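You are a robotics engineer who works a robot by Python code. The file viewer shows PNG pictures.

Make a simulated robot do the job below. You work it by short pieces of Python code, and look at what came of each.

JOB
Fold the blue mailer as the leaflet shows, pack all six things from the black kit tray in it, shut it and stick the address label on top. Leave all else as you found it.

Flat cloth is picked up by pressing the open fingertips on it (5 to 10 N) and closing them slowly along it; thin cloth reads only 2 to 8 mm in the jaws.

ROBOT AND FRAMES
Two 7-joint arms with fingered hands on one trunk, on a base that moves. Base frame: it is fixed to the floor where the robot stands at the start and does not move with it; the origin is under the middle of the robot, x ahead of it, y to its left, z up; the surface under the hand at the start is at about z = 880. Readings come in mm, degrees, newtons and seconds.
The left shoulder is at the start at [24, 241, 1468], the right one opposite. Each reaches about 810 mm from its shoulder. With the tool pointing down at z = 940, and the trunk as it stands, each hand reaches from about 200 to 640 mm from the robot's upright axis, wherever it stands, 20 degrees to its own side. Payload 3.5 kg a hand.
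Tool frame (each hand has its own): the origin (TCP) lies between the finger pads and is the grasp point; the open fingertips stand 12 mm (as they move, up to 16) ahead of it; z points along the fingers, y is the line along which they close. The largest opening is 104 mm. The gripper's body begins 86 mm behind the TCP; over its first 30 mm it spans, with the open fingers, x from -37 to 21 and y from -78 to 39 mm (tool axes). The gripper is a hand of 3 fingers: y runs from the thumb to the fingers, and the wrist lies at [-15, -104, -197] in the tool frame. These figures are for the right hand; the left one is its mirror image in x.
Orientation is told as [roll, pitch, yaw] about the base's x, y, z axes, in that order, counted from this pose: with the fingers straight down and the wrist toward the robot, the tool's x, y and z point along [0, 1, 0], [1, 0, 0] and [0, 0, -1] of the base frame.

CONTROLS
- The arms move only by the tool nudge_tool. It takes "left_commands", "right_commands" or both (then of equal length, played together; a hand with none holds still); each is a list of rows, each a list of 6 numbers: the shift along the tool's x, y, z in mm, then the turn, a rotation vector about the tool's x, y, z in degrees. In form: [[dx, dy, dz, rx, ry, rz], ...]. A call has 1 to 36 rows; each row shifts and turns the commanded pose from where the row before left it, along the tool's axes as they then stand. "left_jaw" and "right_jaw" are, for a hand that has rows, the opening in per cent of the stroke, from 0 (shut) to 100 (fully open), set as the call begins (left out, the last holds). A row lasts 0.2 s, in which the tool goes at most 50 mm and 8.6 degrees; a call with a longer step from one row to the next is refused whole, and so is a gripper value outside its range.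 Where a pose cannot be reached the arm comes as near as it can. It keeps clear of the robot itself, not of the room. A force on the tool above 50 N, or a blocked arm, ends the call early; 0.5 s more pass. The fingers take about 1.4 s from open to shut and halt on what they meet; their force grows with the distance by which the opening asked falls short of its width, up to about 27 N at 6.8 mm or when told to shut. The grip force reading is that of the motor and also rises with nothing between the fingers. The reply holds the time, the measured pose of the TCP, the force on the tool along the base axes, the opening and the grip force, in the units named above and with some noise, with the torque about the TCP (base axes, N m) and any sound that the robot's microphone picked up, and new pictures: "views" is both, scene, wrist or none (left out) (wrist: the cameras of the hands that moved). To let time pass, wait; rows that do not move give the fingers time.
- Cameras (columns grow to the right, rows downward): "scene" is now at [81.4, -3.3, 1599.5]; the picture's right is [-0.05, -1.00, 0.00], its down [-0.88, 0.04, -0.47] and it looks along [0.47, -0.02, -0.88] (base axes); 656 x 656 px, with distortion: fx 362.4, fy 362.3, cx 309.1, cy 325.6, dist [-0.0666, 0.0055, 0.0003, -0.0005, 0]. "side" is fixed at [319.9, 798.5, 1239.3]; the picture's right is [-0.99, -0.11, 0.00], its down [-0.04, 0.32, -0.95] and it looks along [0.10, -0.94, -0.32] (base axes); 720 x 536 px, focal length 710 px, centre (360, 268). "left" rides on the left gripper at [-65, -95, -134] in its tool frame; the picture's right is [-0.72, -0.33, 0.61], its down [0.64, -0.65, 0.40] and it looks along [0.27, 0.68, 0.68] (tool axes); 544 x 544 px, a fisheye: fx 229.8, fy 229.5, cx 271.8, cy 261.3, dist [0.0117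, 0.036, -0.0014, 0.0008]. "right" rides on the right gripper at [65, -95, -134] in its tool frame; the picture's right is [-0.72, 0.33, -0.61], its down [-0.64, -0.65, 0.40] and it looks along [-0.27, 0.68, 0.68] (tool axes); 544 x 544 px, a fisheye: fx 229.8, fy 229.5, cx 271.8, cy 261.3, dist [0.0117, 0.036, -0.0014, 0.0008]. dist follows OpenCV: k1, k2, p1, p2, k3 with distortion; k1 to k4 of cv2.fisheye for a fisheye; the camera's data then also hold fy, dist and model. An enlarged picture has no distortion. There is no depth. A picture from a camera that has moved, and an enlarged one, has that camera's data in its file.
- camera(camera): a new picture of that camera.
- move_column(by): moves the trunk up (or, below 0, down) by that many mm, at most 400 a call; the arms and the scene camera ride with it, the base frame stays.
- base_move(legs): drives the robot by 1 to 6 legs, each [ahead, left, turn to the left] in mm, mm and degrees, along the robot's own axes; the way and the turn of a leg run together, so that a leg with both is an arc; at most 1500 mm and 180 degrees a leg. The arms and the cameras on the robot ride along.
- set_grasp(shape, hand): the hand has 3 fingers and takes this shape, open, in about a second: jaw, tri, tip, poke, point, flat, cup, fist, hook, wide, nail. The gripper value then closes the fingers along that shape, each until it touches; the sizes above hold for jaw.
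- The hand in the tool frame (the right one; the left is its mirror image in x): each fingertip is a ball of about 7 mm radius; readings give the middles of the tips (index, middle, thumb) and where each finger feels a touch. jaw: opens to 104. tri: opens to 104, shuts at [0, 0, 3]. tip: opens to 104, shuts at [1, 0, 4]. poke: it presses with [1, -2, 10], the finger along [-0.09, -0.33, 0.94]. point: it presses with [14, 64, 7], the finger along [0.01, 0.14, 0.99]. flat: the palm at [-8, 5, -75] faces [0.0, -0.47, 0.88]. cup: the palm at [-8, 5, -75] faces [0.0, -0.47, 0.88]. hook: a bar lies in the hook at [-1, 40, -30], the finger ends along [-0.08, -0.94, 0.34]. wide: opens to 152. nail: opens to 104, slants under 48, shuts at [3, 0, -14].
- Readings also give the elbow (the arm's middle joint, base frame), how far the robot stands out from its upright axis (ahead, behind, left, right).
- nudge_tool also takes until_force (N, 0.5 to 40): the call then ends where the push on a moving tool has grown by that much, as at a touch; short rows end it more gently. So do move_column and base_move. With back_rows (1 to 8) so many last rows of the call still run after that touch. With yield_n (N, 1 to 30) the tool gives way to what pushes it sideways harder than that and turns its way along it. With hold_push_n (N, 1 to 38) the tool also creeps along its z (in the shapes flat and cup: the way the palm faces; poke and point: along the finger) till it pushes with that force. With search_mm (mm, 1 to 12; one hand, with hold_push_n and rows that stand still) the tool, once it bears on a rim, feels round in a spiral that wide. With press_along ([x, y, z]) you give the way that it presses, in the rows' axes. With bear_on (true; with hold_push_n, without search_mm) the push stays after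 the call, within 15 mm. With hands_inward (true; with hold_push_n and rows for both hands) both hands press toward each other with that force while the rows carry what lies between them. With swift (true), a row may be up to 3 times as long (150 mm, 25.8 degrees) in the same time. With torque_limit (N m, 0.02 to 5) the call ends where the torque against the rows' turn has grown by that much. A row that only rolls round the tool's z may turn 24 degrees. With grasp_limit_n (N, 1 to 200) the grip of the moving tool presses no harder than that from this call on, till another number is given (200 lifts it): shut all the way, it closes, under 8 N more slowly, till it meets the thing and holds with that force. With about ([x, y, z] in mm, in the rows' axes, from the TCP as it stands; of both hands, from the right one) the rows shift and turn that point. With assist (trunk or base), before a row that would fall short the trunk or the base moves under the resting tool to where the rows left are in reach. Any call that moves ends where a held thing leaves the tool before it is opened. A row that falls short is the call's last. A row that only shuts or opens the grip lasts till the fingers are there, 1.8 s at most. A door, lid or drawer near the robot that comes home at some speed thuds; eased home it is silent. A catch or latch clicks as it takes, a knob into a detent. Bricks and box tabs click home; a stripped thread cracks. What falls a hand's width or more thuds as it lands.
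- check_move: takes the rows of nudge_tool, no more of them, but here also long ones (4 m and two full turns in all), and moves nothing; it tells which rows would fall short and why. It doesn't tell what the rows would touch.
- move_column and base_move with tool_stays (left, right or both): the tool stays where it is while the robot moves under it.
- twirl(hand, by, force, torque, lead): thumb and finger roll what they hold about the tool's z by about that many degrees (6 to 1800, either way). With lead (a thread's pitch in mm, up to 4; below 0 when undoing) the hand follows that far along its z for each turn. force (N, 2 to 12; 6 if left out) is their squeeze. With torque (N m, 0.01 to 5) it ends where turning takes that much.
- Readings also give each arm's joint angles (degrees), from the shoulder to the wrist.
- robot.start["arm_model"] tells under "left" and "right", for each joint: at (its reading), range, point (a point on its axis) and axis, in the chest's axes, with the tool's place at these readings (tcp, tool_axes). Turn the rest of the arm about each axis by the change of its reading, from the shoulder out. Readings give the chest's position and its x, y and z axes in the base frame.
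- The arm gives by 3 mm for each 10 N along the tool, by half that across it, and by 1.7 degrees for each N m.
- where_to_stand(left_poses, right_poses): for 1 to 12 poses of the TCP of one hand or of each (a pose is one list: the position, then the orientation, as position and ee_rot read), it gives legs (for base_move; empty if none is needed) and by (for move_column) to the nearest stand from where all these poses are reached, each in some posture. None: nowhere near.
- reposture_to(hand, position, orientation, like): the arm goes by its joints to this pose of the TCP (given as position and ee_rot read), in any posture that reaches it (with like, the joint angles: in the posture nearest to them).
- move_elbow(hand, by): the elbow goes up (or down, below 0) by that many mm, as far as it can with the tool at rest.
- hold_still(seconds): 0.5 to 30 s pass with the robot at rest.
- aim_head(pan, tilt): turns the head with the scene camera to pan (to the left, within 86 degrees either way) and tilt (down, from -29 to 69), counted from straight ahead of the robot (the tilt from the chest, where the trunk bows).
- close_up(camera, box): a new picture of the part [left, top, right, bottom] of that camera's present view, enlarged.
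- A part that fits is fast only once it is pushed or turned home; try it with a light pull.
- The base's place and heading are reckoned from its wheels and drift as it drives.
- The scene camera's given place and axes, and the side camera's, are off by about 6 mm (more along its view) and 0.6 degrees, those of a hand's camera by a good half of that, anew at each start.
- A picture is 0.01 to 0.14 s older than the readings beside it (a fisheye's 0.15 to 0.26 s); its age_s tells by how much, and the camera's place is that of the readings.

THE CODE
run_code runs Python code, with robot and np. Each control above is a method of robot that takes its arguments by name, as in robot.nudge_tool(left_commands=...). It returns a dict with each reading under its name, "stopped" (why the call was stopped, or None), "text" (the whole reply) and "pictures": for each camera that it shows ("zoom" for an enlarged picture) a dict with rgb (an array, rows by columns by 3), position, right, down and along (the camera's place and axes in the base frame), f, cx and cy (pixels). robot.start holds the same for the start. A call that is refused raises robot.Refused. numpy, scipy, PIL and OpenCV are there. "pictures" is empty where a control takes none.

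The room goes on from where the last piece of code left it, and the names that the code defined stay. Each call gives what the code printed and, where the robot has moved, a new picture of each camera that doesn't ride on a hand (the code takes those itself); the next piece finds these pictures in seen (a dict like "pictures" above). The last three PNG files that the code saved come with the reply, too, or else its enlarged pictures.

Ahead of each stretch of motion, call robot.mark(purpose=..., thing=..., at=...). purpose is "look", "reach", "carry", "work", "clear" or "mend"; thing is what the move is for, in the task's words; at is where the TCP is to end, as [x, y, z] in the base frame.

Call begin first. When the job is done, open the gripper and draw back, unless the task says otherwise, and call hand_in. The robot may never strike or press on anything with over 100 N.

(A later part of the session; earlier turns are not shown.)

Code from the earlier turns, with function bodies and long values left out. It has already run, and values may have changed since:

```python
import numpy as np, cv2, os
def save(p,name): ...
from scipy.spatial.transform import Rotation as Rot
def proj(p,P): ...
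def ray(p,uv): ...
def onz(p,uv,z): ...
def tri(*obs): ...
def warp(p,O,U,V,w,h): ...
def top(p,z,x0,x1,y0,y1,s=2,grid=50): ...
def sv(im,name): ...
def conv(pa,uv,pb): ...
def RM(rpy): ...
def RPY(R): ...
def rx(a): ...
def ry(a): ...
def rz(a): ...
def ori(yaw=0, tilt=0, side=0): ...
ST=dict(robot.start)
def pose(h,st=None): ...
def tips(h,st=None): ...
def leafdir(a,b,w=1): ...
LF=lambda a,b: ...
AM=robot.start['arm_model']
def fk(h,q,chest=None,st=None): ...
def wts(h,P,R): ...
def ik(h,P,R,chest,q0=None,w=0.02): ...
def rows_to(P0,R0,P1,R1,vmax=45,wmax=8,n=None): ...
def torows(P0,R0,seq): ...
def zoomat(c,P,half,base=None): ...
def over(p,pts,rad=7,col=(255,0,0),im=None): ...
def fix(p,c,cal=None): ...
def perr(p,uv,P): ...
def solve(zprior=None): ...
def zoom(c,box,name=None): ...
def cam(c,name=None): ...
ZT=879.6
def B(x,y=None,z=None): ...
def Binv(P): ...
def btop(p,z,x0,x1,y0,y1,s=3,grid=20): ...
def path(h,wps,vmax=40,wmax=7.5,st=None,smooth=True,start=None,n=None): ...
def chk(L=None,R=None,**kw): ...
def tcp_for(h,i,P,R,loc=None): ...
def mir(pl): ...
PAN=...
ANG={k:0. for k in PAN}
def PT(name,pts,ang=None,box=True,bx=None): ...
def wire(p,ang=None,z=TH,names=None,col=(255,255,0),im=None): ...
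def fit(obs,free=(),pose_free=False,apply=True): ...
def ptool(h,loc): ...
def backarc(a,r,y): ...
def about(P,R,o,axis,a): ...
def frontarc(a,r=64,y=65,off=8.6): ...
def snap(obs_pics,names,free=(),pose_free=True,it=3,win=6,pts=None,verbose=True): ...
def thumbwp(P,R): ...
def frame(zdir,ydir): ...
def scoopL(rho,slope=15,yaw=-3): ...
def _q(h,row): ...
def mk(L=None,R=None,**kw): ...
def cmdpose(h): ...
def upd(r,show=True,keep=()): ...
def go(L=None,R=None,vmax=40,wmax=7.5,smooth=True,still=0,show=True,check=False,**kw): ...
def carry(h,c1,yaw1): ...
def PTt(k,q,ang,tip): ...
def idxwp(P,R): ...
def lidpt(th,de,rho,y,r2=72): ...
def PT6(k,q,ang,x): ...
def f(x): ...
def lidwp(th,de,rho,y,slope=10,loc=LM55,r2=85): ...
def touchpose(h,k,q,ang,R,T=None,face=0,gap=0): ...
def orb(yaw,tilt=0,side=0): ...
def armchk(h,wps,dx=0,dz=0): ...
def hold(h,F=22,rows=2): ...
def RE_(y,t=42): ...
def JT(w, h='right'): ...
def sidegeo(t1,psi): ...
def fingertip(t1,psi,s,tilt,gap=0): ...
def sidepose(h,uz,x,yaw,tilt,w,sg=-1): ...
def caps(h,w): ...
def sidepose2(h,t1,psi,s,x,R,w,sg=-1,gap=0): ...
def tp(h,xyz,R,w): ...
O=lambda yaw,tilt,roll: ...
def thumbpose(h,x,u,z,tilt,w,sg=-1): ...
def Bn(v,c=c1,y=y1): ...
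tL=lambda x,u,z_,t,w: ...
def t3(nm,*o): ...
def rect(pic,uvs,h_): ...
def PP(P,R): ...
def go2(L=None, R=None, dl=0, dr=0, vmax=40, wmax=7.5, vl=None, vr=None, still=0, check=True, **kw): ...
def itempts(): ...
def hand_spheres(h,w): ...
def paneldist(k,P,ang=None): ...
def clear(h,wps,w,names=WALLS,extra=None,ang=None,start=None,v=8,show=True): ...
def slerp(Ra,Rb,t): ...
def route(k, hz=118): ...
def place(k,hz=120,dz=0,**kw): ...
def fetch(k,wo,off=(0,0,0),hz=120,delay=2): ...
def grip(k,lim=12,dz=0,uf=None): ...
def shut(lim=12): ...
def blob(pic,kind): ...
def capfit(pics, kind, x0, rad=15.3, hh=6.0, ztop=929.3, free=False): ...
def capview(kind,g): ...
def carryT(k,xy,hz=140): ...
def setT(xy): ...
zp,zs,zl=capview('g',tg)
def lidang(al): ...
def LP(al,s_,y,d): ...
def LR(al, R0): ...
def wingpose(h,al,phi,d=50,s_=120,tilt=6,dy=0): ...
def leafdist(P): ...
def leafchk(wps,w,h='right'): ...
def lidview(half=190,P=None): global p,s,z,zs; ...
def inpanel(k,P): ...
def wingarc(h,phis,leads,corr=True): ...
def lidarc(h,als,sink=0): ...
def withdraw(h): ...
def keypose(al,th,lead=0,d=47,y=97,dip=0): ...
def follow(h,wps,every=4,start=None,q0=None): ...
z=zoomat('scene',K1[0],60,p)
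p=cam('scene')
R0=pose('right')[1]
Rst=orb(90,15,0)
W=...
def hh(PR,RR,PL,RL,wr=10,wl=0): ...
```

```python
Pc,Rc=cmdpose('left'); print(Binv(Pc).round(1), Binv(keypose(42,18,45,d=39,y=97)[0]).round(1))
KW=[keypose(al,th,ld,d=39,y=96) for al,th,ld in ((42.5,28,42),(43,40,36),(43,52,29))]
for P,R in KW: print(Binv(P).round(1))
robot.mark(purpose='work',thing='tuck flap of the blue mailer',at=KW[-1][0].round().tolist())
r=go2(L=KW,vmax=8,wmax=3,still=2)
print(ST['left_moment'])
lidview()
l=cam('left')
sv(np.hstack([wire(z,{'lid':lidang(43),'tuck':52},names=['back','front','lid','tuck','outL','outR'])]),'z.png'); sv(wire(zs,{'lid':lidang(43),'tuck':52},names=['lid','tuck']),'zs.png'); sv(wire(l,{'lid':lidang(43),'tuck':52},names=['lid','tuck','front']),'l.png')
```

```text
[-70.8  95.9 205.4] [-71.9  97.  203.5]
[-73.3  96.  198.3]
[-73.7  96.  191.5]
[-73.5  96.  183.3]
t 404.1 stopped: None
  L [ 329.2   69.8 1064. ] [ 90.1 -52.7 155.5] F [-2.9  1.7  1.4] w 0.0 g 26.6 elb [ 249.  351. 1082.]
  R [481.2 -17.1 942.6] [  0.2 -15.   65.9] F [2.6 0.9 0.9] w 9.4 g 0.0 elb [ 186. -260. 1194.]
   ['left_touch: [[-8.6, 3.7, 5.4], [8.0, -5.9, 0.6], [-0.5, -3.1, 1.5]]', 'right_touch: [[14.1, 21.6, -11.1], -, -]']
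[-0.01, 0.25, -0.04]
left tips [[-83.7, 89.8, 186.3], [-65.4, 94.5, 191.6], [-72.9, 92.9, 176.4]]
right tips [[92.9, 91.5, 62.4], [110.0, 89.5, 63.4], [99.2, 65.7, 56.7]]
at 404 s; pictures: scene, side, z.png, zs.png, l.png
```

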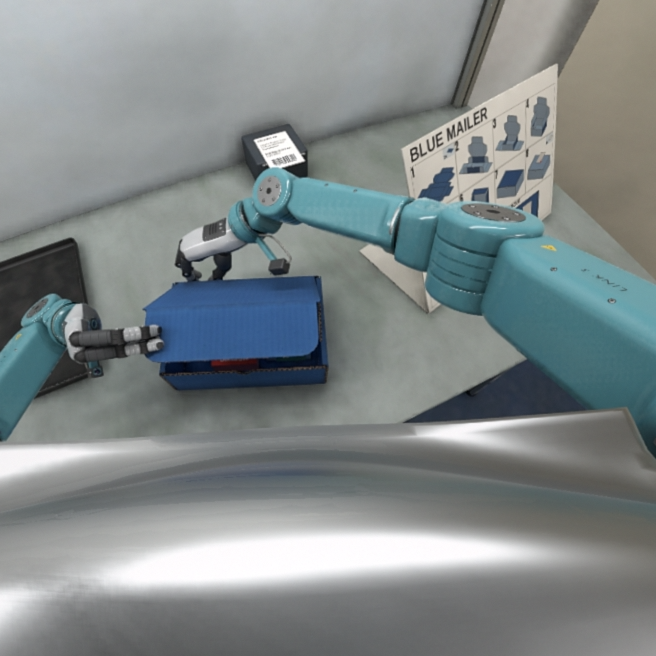

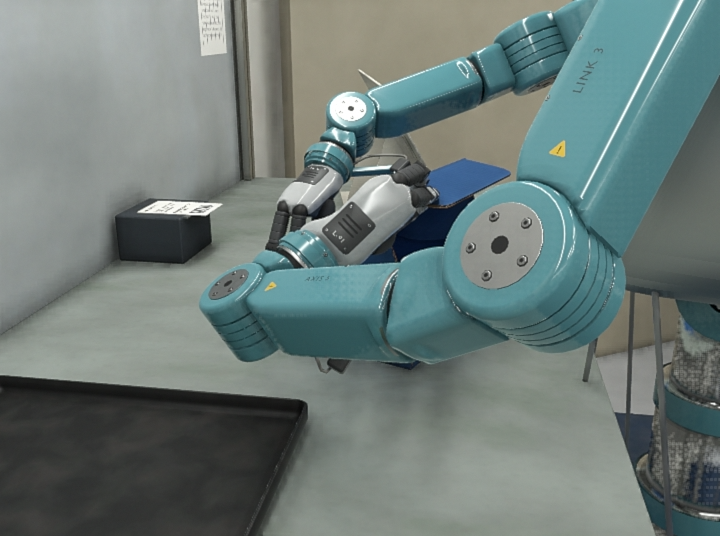

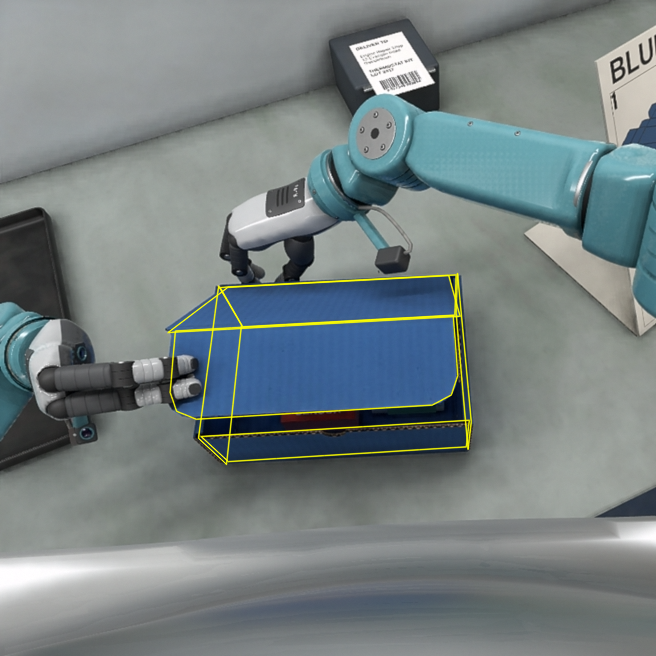

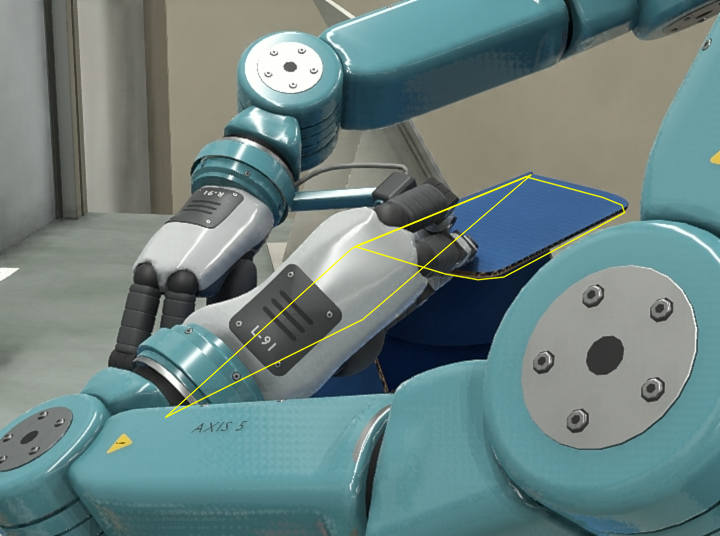

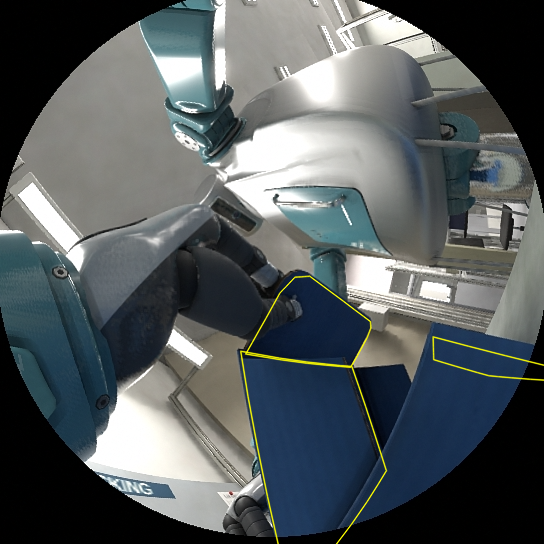

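```python
print(np.array(PAN['wingL'][3]).round(1).tolist(), PAN['wingL'][:3]); print(np.array(PAN['tuck'][3]).round(1).tolist()); print(np.array(PAN['front'][3]).round(1).tolist())
ANG.update(lid=lidang(43.5),tuck=52)
print(inpanel('tuck',tips('left')).round(1))
SL=hand_spheres('left',0)
for al,th,ld in ((43.5,52,29),(44,65,22),(44,75,16),(44,80,12),(44,85,8),(44,90,4),(44,95,0),(44,100,-5),(48,100,0)):
    P,R=keypose(al,th,ld,d=39,y=96); q,e,pts=ik('left',P,R,np.array(ST['chest position'])); a={'lid':lidang(al),'tuck':th}
    Wd=P+SL[:,:3]@R.T; dd={k:(paneldist(k,Wd,a)-SL[:,3]) for k in('wingL','outL','front','lid')}
    print(al,th,ld,Binv(P).round(),q.round(),round(e,1),{k:(round(v.min(),1),int(v.argmin())) for k,v in dd.items()},'low',round((Wd[:,2]-SL[:,3]).min()-ZT))
```

```text
[[162.0, 114.3], [311.5, 114.3], [287.3, 182.6], [229.0, 182.6], [200.0, 166.5], [177.0, 146.0], [166.0, 130.0]] ('lid', (0, 114.3), (1, 0))
[[318.3, 109.0], [368.0, 109.0], [383.0, 103.0], [390.0, 88.0], [390.0, -88.0], [383.0, -103.0], [368.0, -109.0], [318.3, -109.0]]
[[-81.3, 122.0], [-158.3, 122.0], [-158.3, -122.0], [-81.3, -122.0]]
[[369.   89.8  -5.1]
 [350.1  94.5  -7.5]
 [359.9  92.9   6.4]]
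43.5 52 29 [-73.  96. 185.] [ 12.  33. -20.  75. -30. 110.  40.] 0.0 {'wingL': (np.float64(13.8), 36), 'outL': (np.float64(70.6), 43), 'front': (np.float64(77.0), 40), 'lid': (np.float64(23.7), 35)} low 50
44 65 22 [-70.  96. 177.] [ 14.  32. -21.  72. -33. 113.  35.] 0.0 {'wingL': (np.float64(8.3), 36), 'outL': (np.float64(65.7), 40), 'front': (np.float64(73.5), 40), 'lid': (np.float64(24.8), 15)} low 44
44 75 16 [-67.  96. 171.] [ 16.  33. -25.  70. -33. 114.  29.] 0.0 {'wingL': (np.float64(3.3), 35), 'outL': (np.float64(61.1), 40), 'front': (np.float64(70.7), 39), 'lid': (np.float64(23.5), 15)} low 39
44 80 12 [-65.  96. 168.] [ 18.  34. -27.  69. -32. 114.  26.] 0.0 {'wingL': (np.float64(0.4), 35), 'outL': (np.float64(58.8), 40), 'front': (np.float64(69.3), 39), 'lid': (np.float64(22.7), 15)} low 36
44 85 8 [-63.  96. 166.] [ 19.  35. -30.  68. -32. 114.  24.] 0.0 {'wingL': (np.float64(-2.5), 35), 'outL': (np.float64(56.6), 40), 'front': (np.float64(68.4), 39), 'lid': (np.float64(21.9), 15)} low 34
44 90 4 [-60.  96. 163.] [ 21.  35. -32.  67. -31. 114.  22.] 0.0 {'wingL': (np.float64(-5.2), 35), 'outL': (np.float64(54.6), 40), 'front': (np.float64(67.8), 39), 'lid': (np.float64(21.1), 15)} low 32
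44 95 0 [-58.  96. 161.] [ 22.  36. -35.  66. -31. 114.  19.] 0.0 {'wingL': (np.float64(-7.1), 35), 'outL': (np.float64(52.8), 40), 'front': (np.float64(67.6), 37), 'lid': (np.float64(20.5), 15)} low 30
44 100 -5 [-55.  96. 159.] [ 24.  36. -38.  64. -30. 114.  18.] 0.0 {'wingL': (np.float64(-7.3), 35), 'outL': (np.float64(50.9), 39), 'front': (np.float64(67.5), 37), 'lid': (np.float64(19.7), 15)} low 28
48 100 0 [-49.  96. 168.] [ 24.  36. -35.  65. -30. 114.  20.] 0.0 {'wingL': (np.float64(-7.2), 35), 'outL': (np.float64(59.9), 40), 'front': (np.float64(78.6), 39), 'lid': (np.float64(20.5), 15)} low 38
at 404 s; pictures: none, as the robot has not moved
```

```python
KW=[keypose(al,th,ld,d=39,y=96) for al,th,ld in ((44,65,22),(44,75,16),(44,82,11))]
robot.mark(purpose='work',thing='tuck flap of the blue mailer',at=KW[-1][0].round().tolist())
r=go2(L=KW,vmax=8,wmax=3,still=2)
print(ST['left_moment'])
lidview()
l=cam('left'); A={'lid':lidang(44),'tuck':82}
sv(wire(z,A,names=['back','front','lid','tuck','outL','outR']),'z.png'); sv(wire(zs,A,names=['lid','tuck']),'zs.png'); sv(wire(l,A,names=['lid','tuck','wingL']),'l.png')
```

```text
t 406.0 stopped: None
  L [ 338.8   66.8 1049.1] [ 90.  -41.1 155.7] F [-3.2  1.5  2.4] w 0.0 g 26.9 elb [ 276.  341. 1094.]
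  R [481.2 -17.3 942.5] [  0.2 -15.   65.9] F [ 3.6 -0.8  0.1] w 10.6 g 0.0 elb [ 186. -260. 1194.]
   ['left_touch: [[-7.0, 1.7, 5.2], [10.8, -1.4, 1.3], [1.1, -2.6, 2.2]]', 'right_touch: [[13.5, 21.4, -11.3], -, -]']
[-0.01, 0.14, 0.02]
left tips [[-72.4, 91.2, 168.5], [-57.8, 95.5, 178.8], [-58.7, 94.4, 164.1]]
right tips [[92.8, 90.7, 61.5], [110.1, 89.3, 63.3], [99.3, 65.5, 56.6]]
at 406 s; pictures: scene, side, z.png, zs.png, l.png
```

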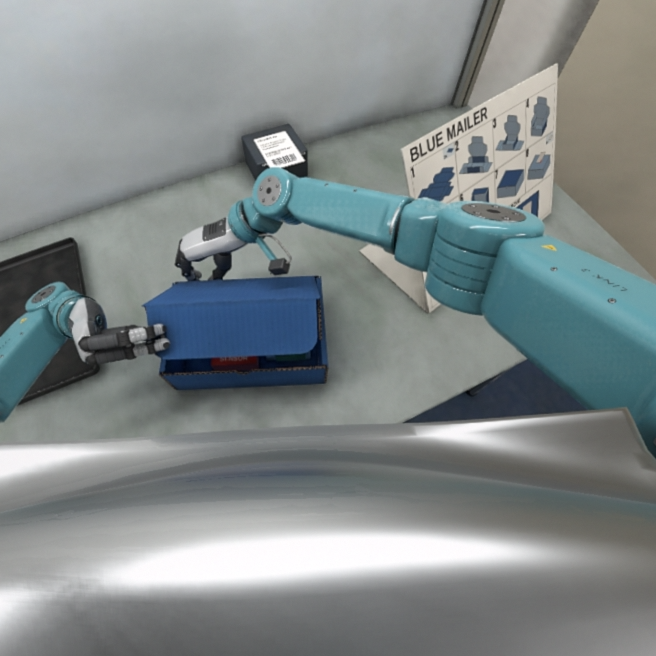

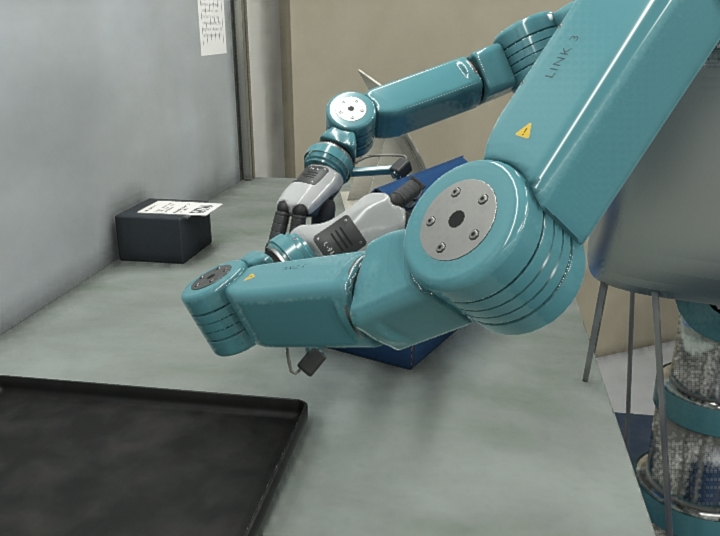

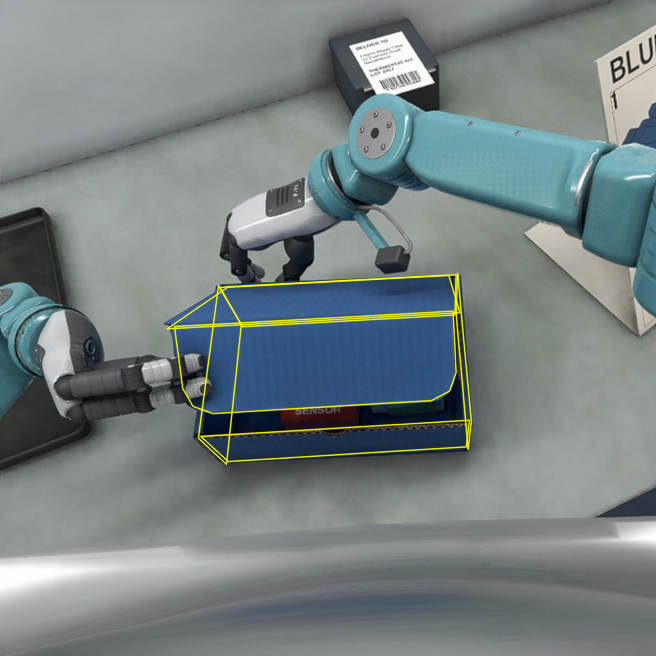

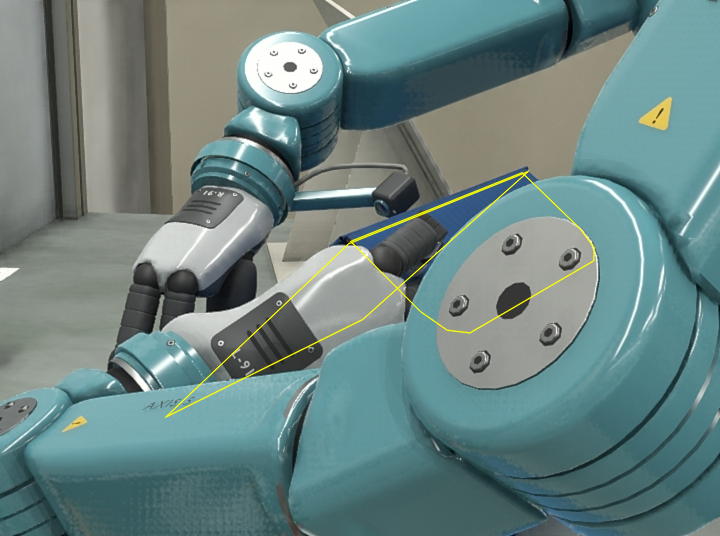

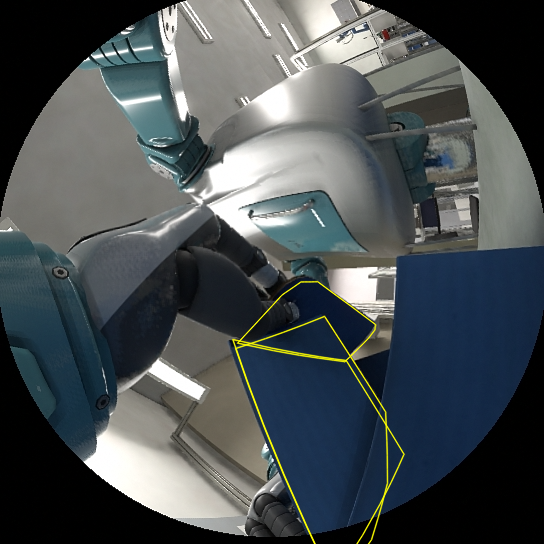

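```python
ANG.update(lid=lidang(45),tuck=83)
def pushpose(al,th,d=42,y=88,lead=0,dip=35,pitch=30,w=80,gap=0):
    a={'lid':lidang(al),'tuck':th}; yb=B(0,1,0)-B(0,0,0)
    G=PT('tuck',[318.3+d,y,0],a); n0=G-PT('tuck',[318.3+d,y,1],a)
    a2={'lid':lidang(al),'tuck':th+lead}; n=PT('tuck',[340,0,0],a2)-PT('tuck',[340,0,1],a2); t=PT('tuck',[341,0,0],a2)-PT('tuck',[340,0,0],a2)
    R=frame(-yb*np.cos(np.radians(pitch))+t*np.sin(np.radians(pitch)),n)@rx(dip)
    T=JT(w,'left')[:2]@R.T; m=T.mean(0); low=((T-m)@n0).min()
    return G+n0*(7+gap-low)-m,R
PUSH=[(50,56),(46,70),(42,84),(37,96),(32,102),(26,102),(19,100)]
ch=np.array(ST['chest position'])
for dip,pitch,w in ((35,30,80),(40,30,70),(40,20,70),(45,25,60),(45,40,70)):
    print(dip,pitch,w); q=None; SL=hand_spheres('left',w)
    for al,th in PUSH:
        P,R=pushpose(al,th,dip=dip,pitch=pitch,w=w); q,e,pts=ik('left',P,R,ch,q); a={'lid':lidang(al),'tuck':th}
        Wd=P+SL[:,:3]@R.T; dd={k:(paneldist(k,Wd,a)-SL[:,3]) for k in('wingL','outL','front','lid')}
        print('  ',al,th,Binv(P).round(),q.round(),round(e,1),{k:(round(v.min()),int(v.argmin())) for k,v in dd.items()},'low',round((Wd[:,2]-SL[:,3]).min()-ZT),'hh',round(hh(*pose('right'),P,R,10,w)),'wr',Binv(pts[5]).round(),'elb',Binv(pts[3]).round())
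```

```text
35 30 80
   50 56 [-46. 115. 170.] [ 32.  44. -40.  77. -41. 102.  76.] 0.0 {'wingL': (13, 30), 'outL': (43, 30), 'front': (68, 30), 'lid': (26, 17)} low 122 hh 111 wr [ 74. 299. 211.] elb [-193.  360.  268.]
   46 70 [-43. 115. 156.] [ 29.  47. -36.  85. -48.  97.  63.] 0.0 {'wingL': (13, 30), 'outL': (37, 30), 'front': (75, 30), 'lid': (26, 17)} low 116 hh 100 wr [ 59. 299. 232.] elb [-208.  373.  272.]
   42 84 [-39. 115. 145.] [ 24.  51. -32.  94. -54.  90.  50.] 0.0 {'wingL': (14, 30), 'outL': (37, 30), 'front': (73, 0), 'lid': (25, 30)} low 116 hh 87 wr [ 35. 299. 249.] elb [-229.  388.  277.]
   37 96 [-36. 115. 136.] [ 17.  54. -28. 102. -60.  82.  37.] 0.0 {'wingL': (15, 30), 'outL': (39, 30), 'front': (51, 0), 'lid': (17, 30)} low 118 hh 80 wr [  5. 299. 256.] elb [-255.  401.  281.]
   32 102 [-36. 115. 127.] [ 10.  56. -24. 106. -64.  76.  28.] 0.0 {'wingL': (15, 30), 'outL': (38, 30), 'front': (34, 0), 'lid': (15, 30)} low 113 hh 79 wr [-20. 299. 252.] elb [-276.  408.  284.]
   26 102 [-40. 115. 114.] [  5.  57. -23. 108. -66.  71.  21.] 0.0 {'wingL': (15, 30), 'outL': (31, 30), 'front': (16, 0), 'lid': (15, 30)} low 96 hh 82 wr [-37. 299. 241.] elb [-290.  411.  283.]
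   19 100 [-45. 115.  98.] [  1.  56. -22. 109. -68.  68.  15.] 0.0 {'wingL': (15, 30), 'outL': (20, 30), 'front': (-3, 0), 'lid': (16, 30)} low 77 hh 86 wr [-53. 299. 224.] elb [-304.  410.  280.]
40 30 70
   50 56 [-47. 115. 177.] [ 32.  47. -39.  83. -43.  99.  79.] 0.0 {'wingL': (13, 30), 'outL': (56, 30), 'front': (76, 30), 'lid': (27, 16)} low 136 hh 115 wr [ 70. 296. 236.] elb [-197.  370.  276.]
   46 70 [-46. 115. 162.] [ 28.  50. -35.  92. -50.  93.  66.] 0.0 {'wingL': (14, 30), 'outL': (48, 30), 'front': (78, 30), 'lid': (27, 16)} low 128 hh 106 wr [ 46. 296. 255.] elb [-218.  385.  280.]
   42 84 [-43. 115. 150.] [ 21.  54. -30. 101. -56.  85.  53.] 0.0 {'wingL': (14, 30), 'outL': (46, 30), 'front': (73, 0), 'lid': (24, 30)} low 126 hh 96 wr [ 16. 296. 267.] elb [-243.  400.  286.]
   37 96 [-41. 115. 139.] [ 12.  58. -25. 109. -62.  75.  39.] 0.0 {'wingL': (15, 30), 'outL': (45, 30), 'front': (51, 0), 'lid': (17, 30)} low 125 hh 91 wr [-19. 296. 268.] elb [-272.  413.  292.]
   32 102 [-42. 115. 129.] [  4.  59. -21. 113. -65.  68.  29.] 0.0 {'wingL': (15, 30), 'outL': (43, 30), 'front': (34, 0), 'lid': (16, 30)} low 113 hh 91 wr [-45. 296. 260.] elb [-294.  419.  295.]
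   26 102 [-47. 115. 115.] [ -1.  60. -20. 114. -68.  64.  22.] 0.0 {'wingL': (15, 30), 'outL': (31, 2), 'front': (16, 0), 'lid': (16, 30)} low 96 hh 94 wr [-63. 296. 245.] elb [-309.  420.  294.]
   19 100 [-51. 115.  99.] [ -6.  59. -19. 114. -70.  60.  16.] 0.0 {'wingL': (15, 30), 'outL': (21, 30), 'front': (-3, 0), 'lid': (16, 30)} low 77 hh 99 wr [-79. 296. 227.] elb [-322.  418.  290.]
40 20 70
   50 56 [-51. 117. 177.] [ 24.  53. -35.  90. -40.  88.  78.] 0.0 {'wingL': (16, 30), 'outL': (56, 30), 'front': (71, 30), 'lid': (27, 15)} low 135 hh 126 wr [ 32. 316. 232.] elb [-233.  393.  282.]
   46 70 [-51. 117. 160.] [ 19.  55. -30.  96. -45.  83.  62.] 0.0 {'wingL': (17, 30), 'outL': (46, 30), 'front': (70, 30), 'lid': (27, 15)} low 124 hh 114 wr [ 12. 316. 239.] elb [-251.  402.  284.]
   42 84 [-47. 117. 147.] [ 12.  57. -26. 102. -50.  78.  47.] 0.0 {'wingL': (17, 30), 'outL': (41, 30), 'front': (72, 0), 'lid': (27, 15)} low 119 hh 103 wr [-12. 316. 241.] elb [-272.  409.  286.]
   37 96 [-44. 117. 135.] [  4.  57. -20. 106. -54.  71.  31.] 0.0 {'wingL': (18, 30), 'outL': (39, 30), 'front': (50, 0), 'lid': (25, 30)} low 117 hh 96 wr [-38. 316. 235.] elb [-296.  413.  285.]
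   32 102 [-44. 117. 124.] [ -3.  57. -17. 108. -57.  67.  19.] 0.0 {'wingL': (18, 30), 'outL': (36, 30), 'front': (33, 0), 'lid': (22, 30)} low 104 hh 94 wr [-58. 316. 224.] elb [-314.  412.  282.]
   26 102 [-48. 117. 111.] [ -7.  55. -15. 108. -59.  65.  11.] 0.0 {'wingL': (18, 30), 'outL': (27, 30), 'front': (16, 0), 'lid': (22, 30)} low 89 hh 97 wr [-72. 316. 208.] elb [-327.  409.  277.]
   19 100 [-52. 117.  94.] [-10.  53. -14. 107. -60.  64.   4.] 0.0 {'wingL': (18, 30), 'outL': (16, 30), 'front': (-3, 0), 'lid': (23, 30)} low 71 hh 102 wr [-84. 316. 189.] elb [-338.  403.  269.]
45 25 60
   50 56 [-50. 115. 183.] [ 28.  52. -35.  92. -45.  90.  82.] 0.0 {'wingL': (14, 30), 'outL': (68, 30), 'front': (82, 30), 'lid': (27, 15)} low 147 hh 124 wr [ 46. 302. 259.] elb [-218.  390.  286.]
   46 70 [-51. 115. 167.] [ 22.  55. -31. 100. -51.  83.  68.] 0.0 {'wingL': (14, 30), 'outL': (58, 30), 'front': (78, 30), 'lid': (27, 15)} low 137 hh 116 wr [ 17. 302. 269.] elb [-243.  404.  291.]
   42 84 [-50. 115. 153.] [ 13.  59. -26. 108. -56.  75.  53.] 0.0 {'wingL': (14, 30), 'outL': (52, 30), 'front': (72, 0), 'lid': (27, 15)} low 131 hh 108 wr [-16. 302. 271.] elb [-270.  416.  297.]
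   37 96 [-48. 115. 140.] [  2.  61. -20. 114. -61.  66.  37.] 0.0 {'wingL': (15, 30), 'outL': (47, 30), 'front': (50, 0), 'lid': (21, 30)} low 127 hh 104 wr [-51. 302. 263.] elb [-300.  424.  301.]
   32 102 [-49. 115. 128.] [ -6.  61. -15. 116. -63.  60.  26.] 0.0 {'wingL': (15, 30), 'outL': (42, 30), 'front': (33, 0), 'lid': (18, 30)} low 113 hh 104 wr [-75. 302. 248.] elb [-322.  424.  300.]
   26 102 [-54. 115. 114.] [-11.  59. -14. 117. -65.  56.  18.] 0.0 {'wingL': (15, 30), 'outL': (32, 2), 'front': (16, 0), 'lid': (18, 30)} low 96 hh 107 wr [-92. 302. 231.] elb [-337.  421.  295.]
   19 100 [-58. 115.  97.] [-15.  57. -13. 115. -67.  54.  10.] 0.0 {'wingL': (15, 30), 'outL': (19, 30), 'front': (-3, 0), 'lid': (19, 30)} low 76 hh 111 wr [-107.  302.  210.] elb [-351.  415.  286.]
45 40 70
   50 56 [-41. 114. 180.] [ 40.  42. -42.  80. -49. 107.  81.] 0.0 {'wingL': (13, 30), 'outL': (62, 30), 'front': (88, 30), 'lid': (28, 16)} low 142 hh 103 wr [100. 268. 261.] elb [-166.  352.  281.]
   46 70 [-42. 114. 167.] [ 35.  48. -38.  93. -57.  98.  71.] 0.0 {'wingL': (13, 30), 'outL': (57, 30), 'front': (90, 30), 'lid': (23, 30)} low 137 hh 98 wr [ 67. 268. 288.] elb [-191.  375.  286.]
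   42 84 [-41. 114. 156.] [ 28.  54. -33. 105. -65.  88.  61.] 0.0 {'wingL': (14, 30), 'outL': (57, 30), 'front': (73, 0), 'lid': (16, 30)} low 137 hh 92 wr [ 26. 268. 305.] elb [-222.  397.  293.]
   37 96 [-41. 114. 146.] [ 18.  59. -29. 116. -72.  75.  50.] 0.0 {'wingL': (14, 30), 'outL': (58, 30), 'front': (51, 0), 'lid': (14, 30)} low 131 hh 91 wr [-20. 268. 307.] elb [-257.  417.  303.]
   32 102 [-43. 114. 135.] [  9.  63. -25. 122. -77.  65.  43.] 0.0 {'wingL': (15, 30), 'outL': (44, 0), 'front': (34, 0), 'lid': (15, 30)} low 114 hh 93 wr [-54. 268. 298.] elb [-283.  428.  313.]
   26 102 [-48. 114. 122.] [  3.  65. -24. 124. -81.  58.  37.] 0.0 {'wingL': (15, 30), 'outL': (32, 1), 'front': (17, 0), 'lid': (15, 30)} low 97 hh 97 wr [-76. 268. 282.] elb [-299.  433.  318.]
   19 100 [-53. 114. 105.] [ -3.  65. -24. 125. -84.  52.  32.] 0.0 {'wingL': (15, 30), 'outL': (22, 2), 'front': (-2, 0), 'lid': (15, 30)} low 77 hh 102 wr [-95. 268. 262.] elb [-313.  434.  318.]
at 406 s; pictures: none, as the robot has not moved
```

```python
KW=[keypose(46,72,11,d=39,y=96),keypose(48,61,9,d=39,y=96)]
robot.mark(purpose='clear',thing='tuck flap of the blue mailer',at=keypose(50,57,5,d=39,y=138)[0].round().tolist())
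r=go2(L=KW,vmax=10,wmax=4,still=1)
print(ST['left_moment'])
KW=[keypose(49,58,7,d=39,y=100),keypose(50,56,5,d=39,y=120),keypose(50,56,3,d=39,y=138,dip=8)]
r=go2(L=KW,vmax=14,wmax=5,dl=1,still=1,left_jaw=20)
lidview()
l=cam('left'); A={'lid':lidang(50),'tuck':56}
sv(wire(z,A,names=['back','front','lid','tuck','outL','outR']),'z.png'); sv(wire(zs,A,names=['lid','tuck']),'zs.png'); sv(wire(l,A,names=['lid','tuck','wingL']),'l.png')
```

```text
t 408.2 stopped: None
  L [ 340.    66.2 1072. ] [ 90.1 -68.1 155.7] F [-0.7 -1.  -0.1] w 0.0 g 26.9 elb [ 257.  366. 1095.]
  R [480.8 -16.8 942.5] [  0.1 -15.   66. ] F [ 0.4  0.2 -0.2] w 11.0 g 0.0 elb [ 186. -260. 1194.]
   ['left_touch: [[-5.9, -0.9, 4.4], [10.4, -2.2, 2.2], [3.3, -4.2, 3.3]]', 'right_touch: [[13.6, 22.1, -10.7], -, -]']
[0.05, 0.08, 0.0]
t 411.2 stopped: None
  L [ 360.8  101.3 1079.1] [  48.3  -77.8 -161.7] F [-0.4 -0.1  0.4] w 20.8 g 0.0 elb [ 258.  416. 1126.]
  R [481.  -17.3 942.2] [  0.1 -15.   66. ] F [0.6 0.2 0.3] w 11.7 g 0.1 elb [ 186. -260. 1194.]
   ['right_touch: [[15.1, 21.7, -11.0], -, -]']
left tips [[-67.0, 130.3, 214.9], [-50.8, 130.9, 216.2], [-56.0, 137.0, 180.4]]
right tips [[92.6, 90.6, 61.2], [109.9, 89.2, 63.1], [99.1, 65.4, 56.3]]
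at 411 s; pictures: scene, side, z.png, zs.png, l.png
```

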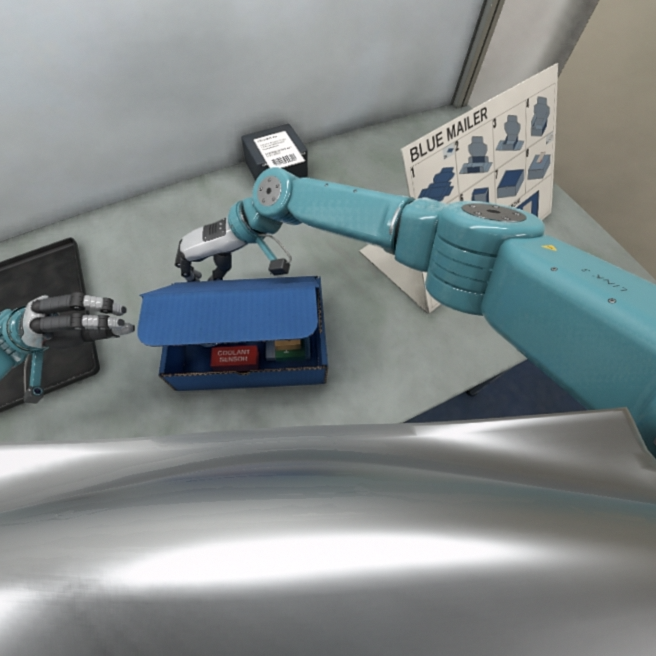

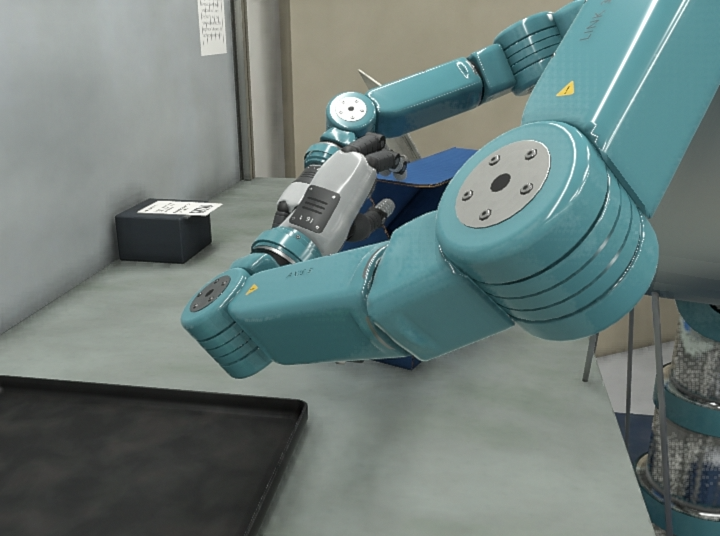

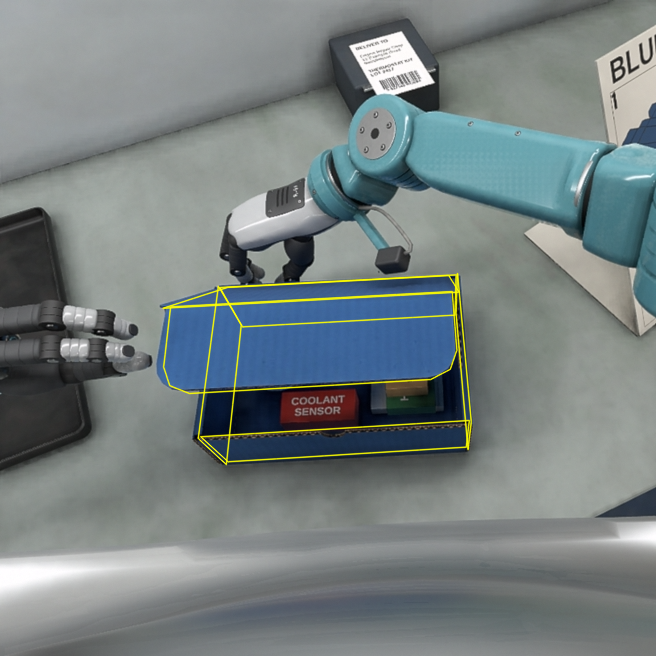

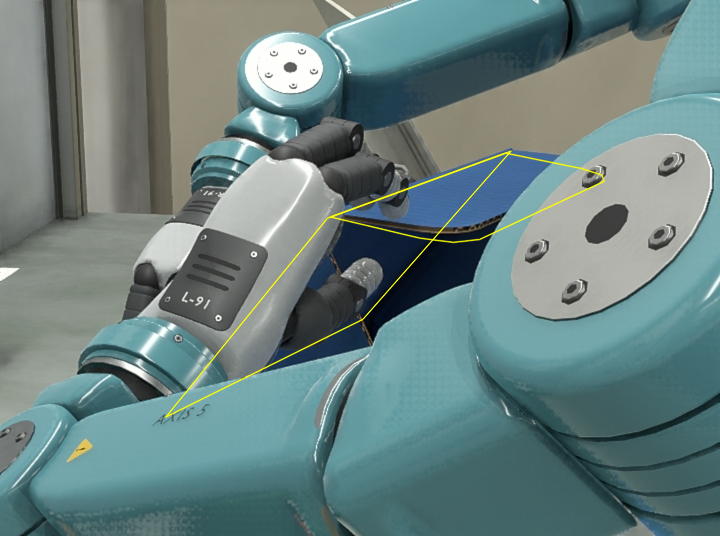

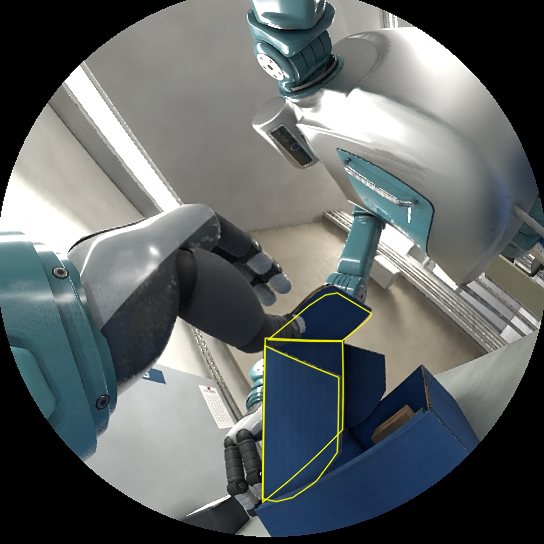

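```python
zl=zoomat('left',PT('tuck',[340,60,0],A),110,l)
sv(zl['rgb'],'zl.png'); z2=zoomat('scene',B(-40,0,130),110,p); sv(z2['rgb'],'z2.png')
```

```text
at 411 s; pictures: zl.png, z2.png
```

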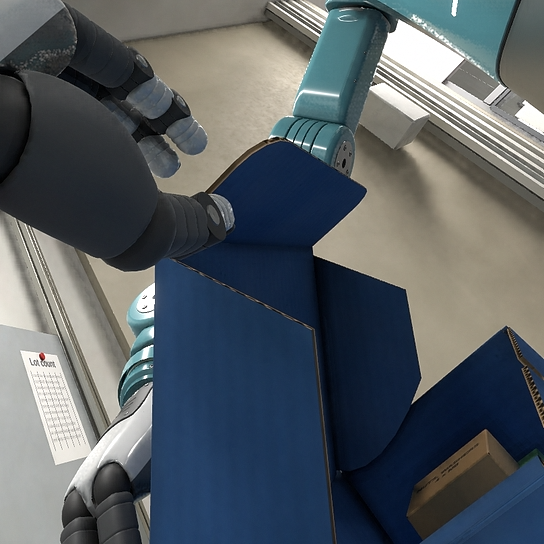

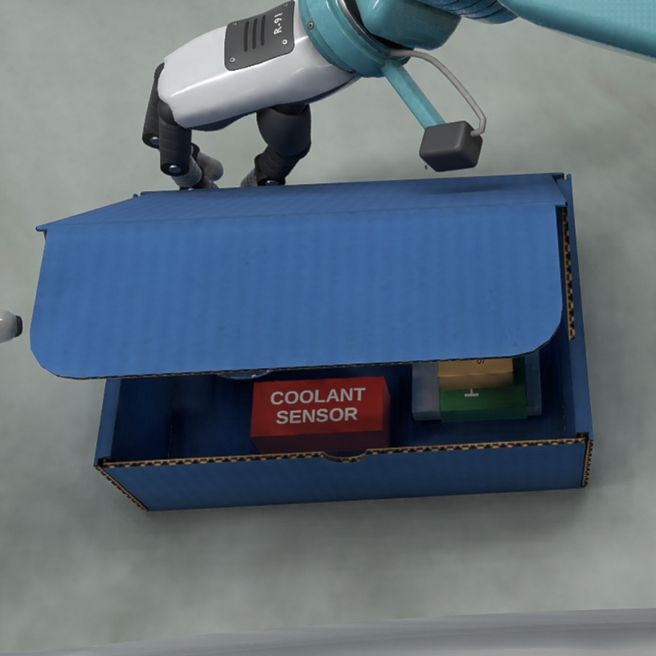

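```python
ANG.update(lid=lidang(50),tuck=49)
obs=[(z2,(37,228),'lid',[318.3,114.3,0]),(z2,(562,205),'lid',[318.3,-114.3,0]),(z2,(30,345),'tuck',[368,109,0]),(z2,(60,376),'tuck',[390,88,0]),(z2,(520,356),'tuck',[390,-88,0]),(z2,(565,313),'tuck',[368,-109,0]),
     (zl,(313,246),'tuck',[319,-109,2.8]),(zl,(315,329),'wingL',[287.3,182.6,1.4]),(zl,(406,290),'wingR',[287.3,-182.6,2.8]),
     (z2,(103,465),'front',[-158.3,122,1.4]),(z2,(585,436),'front',[-158.3,-122,1.4]),(z2,(150,510),'front',[-81.3,122,0]),(z2,(583,488),'front',[-81.3,-122,0])]
fit(obs,('lid','tuck','back','front'),pose_free=True,apply=False)
fit(obs,('lid','tuck'),pose_free=True)
print('alpha',180-ANG['back']-ANG['lid'])
sv(wire(z2,names=['back','front','lid','tuck','outL','outR'],z=0),'z2.png'); sv(wire(zl,names=['front','lid','tuck','wingL','wingR'],z=1.4),'zl.png')
```

```text
{'lid': 40.5, 'tuck': 45.0, 'back': 90.4, 'front': 89.7} [357.4 -46.3 879.6] -24.49 res [3.3 3.  4.  3.9 2.5 2.2 1.4 0.3 1.4 1.1 0.9 2.1 2.2]
{'lid': 42.1, 'tuck': 44.9} [356.9 -46.  879.6] -24.51 res [3.2 2.8 4.1 4.1 2.5 2.3 1.4 1.4 1.5 0.7 1.9 2.3 2.2]
alpha 48.79844666908811
at 411 s; pictures: z2.png, zl.png
```

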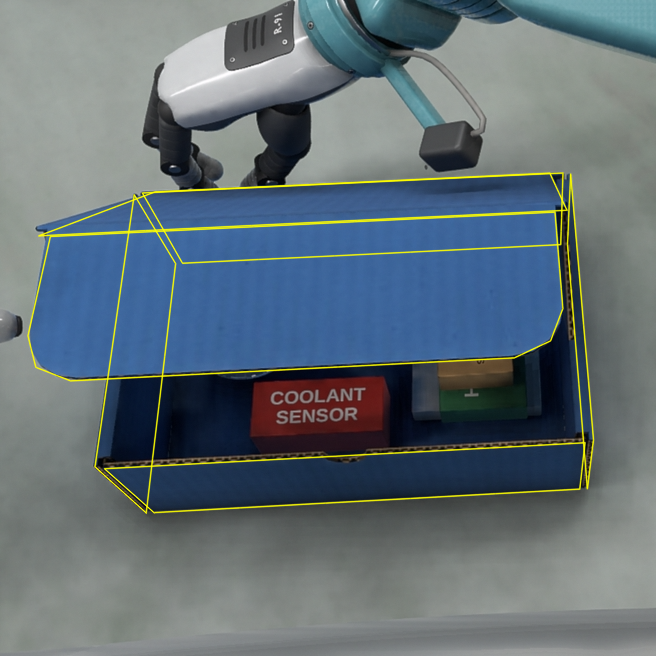

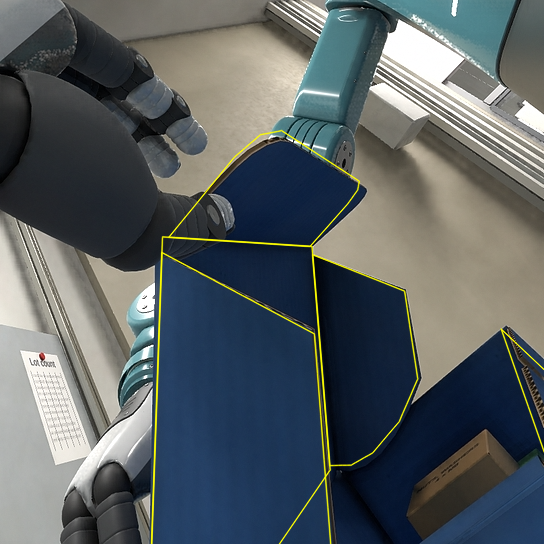

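```python
ANG.update(lid=lidang(50),tuck=50)
PK=dict(d=40,y=88,dip=38,pitch=20,w=75)
P1,R1=pushpose(50,50,gap=14,**PK); yb=B(0,1,0)-B(0,0,0)
Pc,Rc=cmdpose('left')
W=[((Pc+P1)/2+yb*9+[0,0,3],slerp(Rc,R1,.55)),(P1,R1),pushpose(50,52,gap=0,**PK)]
for w in (20,50,75): clear('left',W[:1] if w<75 else W[:2],w)
W2=[pushpose(al,th,**PK) for al,th in ((47,64),(44,76),(41,87),(37.5,95),(34,100))]
chk(L=W+W2)
for P,R in W+W2: print(Binv(P).round(1),Binv(P+JT(75,'left')@R.T).round(0).tolist())
```

```text
{'tuck': (10.3, [-55.0, 136.0, 198.0], [11.0, 15.0, 3.0])}
{}
{'tuck': (14.0, [-52.0, 117.0, 191.0], [11.0, 44.0, 3.0])}
16 rows; every row is in reach
left fingertips at the last pose, as now bent (base frame): [[352.0, 74.0, 1005.0], [355.0, 66.0, 1019.0], [388.0, 79.0, 1006.0]]
[-54.7 135.8 198. ] [[-69.0, 116.0, 237.0], [-52.0, 113.0, 237.0], [-47.0, 152.0, 154.0]]
[-51.7 117.1 190.9] [[-68.0, 91.0, 224.0], [-52.0, 85.0, 224.0], [-42.0, 143.0, 152.0]]
[-50.8 117.1 175.8] [[-68.0, 91.0, 209.0], [-52.0, 85.0, 208.0], [-40.0, 143.0, 137.0]]
[-49.5 117.1 163.1] [[-75.0, 91.0, 190.0], [-59.0, 85.0, 194.0], [-29.0, 143.0, 129.0]]
[-46.2 117.1 152.3] [[-77.0, 91.0, 172.0], [-63.0, 85.0, 180.0], [-18.0, 143.0, 124.0]]
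[-42.3 117.1 143.8] [[-77.0, 91.0, 155.0], [-66.0, 85.0, 167.0], [-8.0, 143.0, 123.0]]
[-40.4 117.1 136.1] [[-77.0, 91.0, 141.0], [-68.0, 85.0, 154.0], [-2.0, 143.0, 123.0]]
[-40.1 117.1 129.1] [[-77.0, 91.0, 128.0], [-70.0, 85.0, 143.0], [-1.0, 143.0, 122.0]]
at 411 s; pictures: scene, side
```

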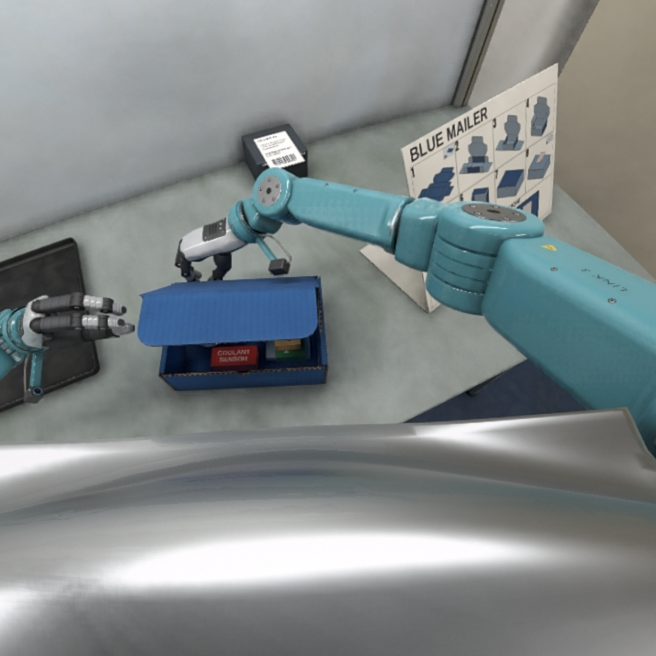

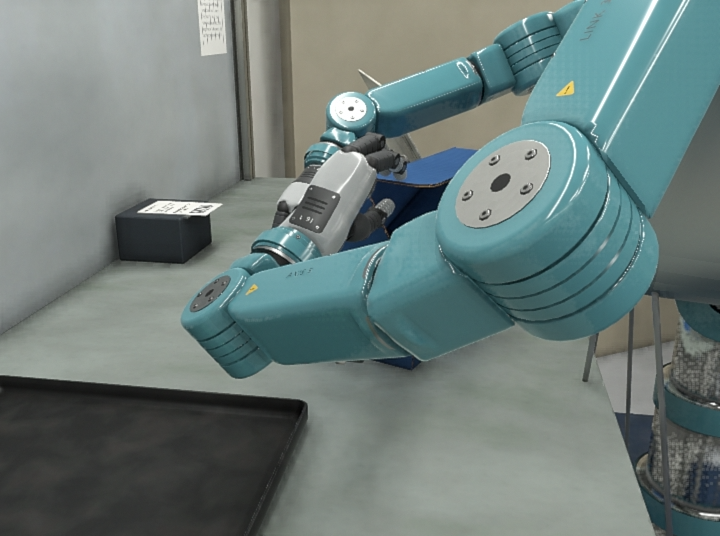

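```python
robot.mark(purpose='work',thing='tuck flap of the blue mailer',at=W2[3][0].round().tolist())
r=go2(L=W+W2[:4],vmax=14,wmax=5,still=2,left_jaw=75)
print(ST['left_moment'])
def tuckview(al,th):
    global l,zl,z2,A
    lidview(); l=cam('left'); A={'lid':lidang(al),'tuck':th}
    zl=zoomat('left',PT('tuck',[365,60,0],A),110,l); z2=zoomat('scene',B(-40,0,110),105,p)
    sv(np.hstack([z2['rgb'],wire(z2,A,names=['front','lid','tuck'],z=0)]),'z2.png'); sv(np.hstack([zl['rgb'],wire(zl,A,names=['front','lid','tuck','wingL'],z=1.4)]),'zl.png')
tuckview(37.5,95)
```

```text
t 416.7 stopped: None
  L [ 367.    76.9 1016.8] [  54.9  -14.5 -167.9] F [-3.9  0.   3.4] w 78.0 g 0.2 elb [ 273.  446. 1174.]
  R [480.8 -16.8 942.7] [  0.1 -15.   66. ] F [ 1.  -0.1 -0.4] w 9.6 g 0.0 elb [ 186. -260. 1194.]
   ['left_touch: [[-5.8, 41.7, 7.1], [10.5, 41.2, 7.5], -]', 'right_touch: [[14.7, 20.6, -11.4], -, -]']
[-0.04, 0.11, -0.08]
left tips [[-79.2, 88.8, 141.7], [-70.1, 83.4, 155.9], [-3.9, 140.5, 123.7]]
right tips [[95.3, 90.7, 61.5], [111.0, 89.6, 63.6], [100.4, 65.7, 56.8]]
at 417 s; pictures: scene, side, z2.png, zl.png
```

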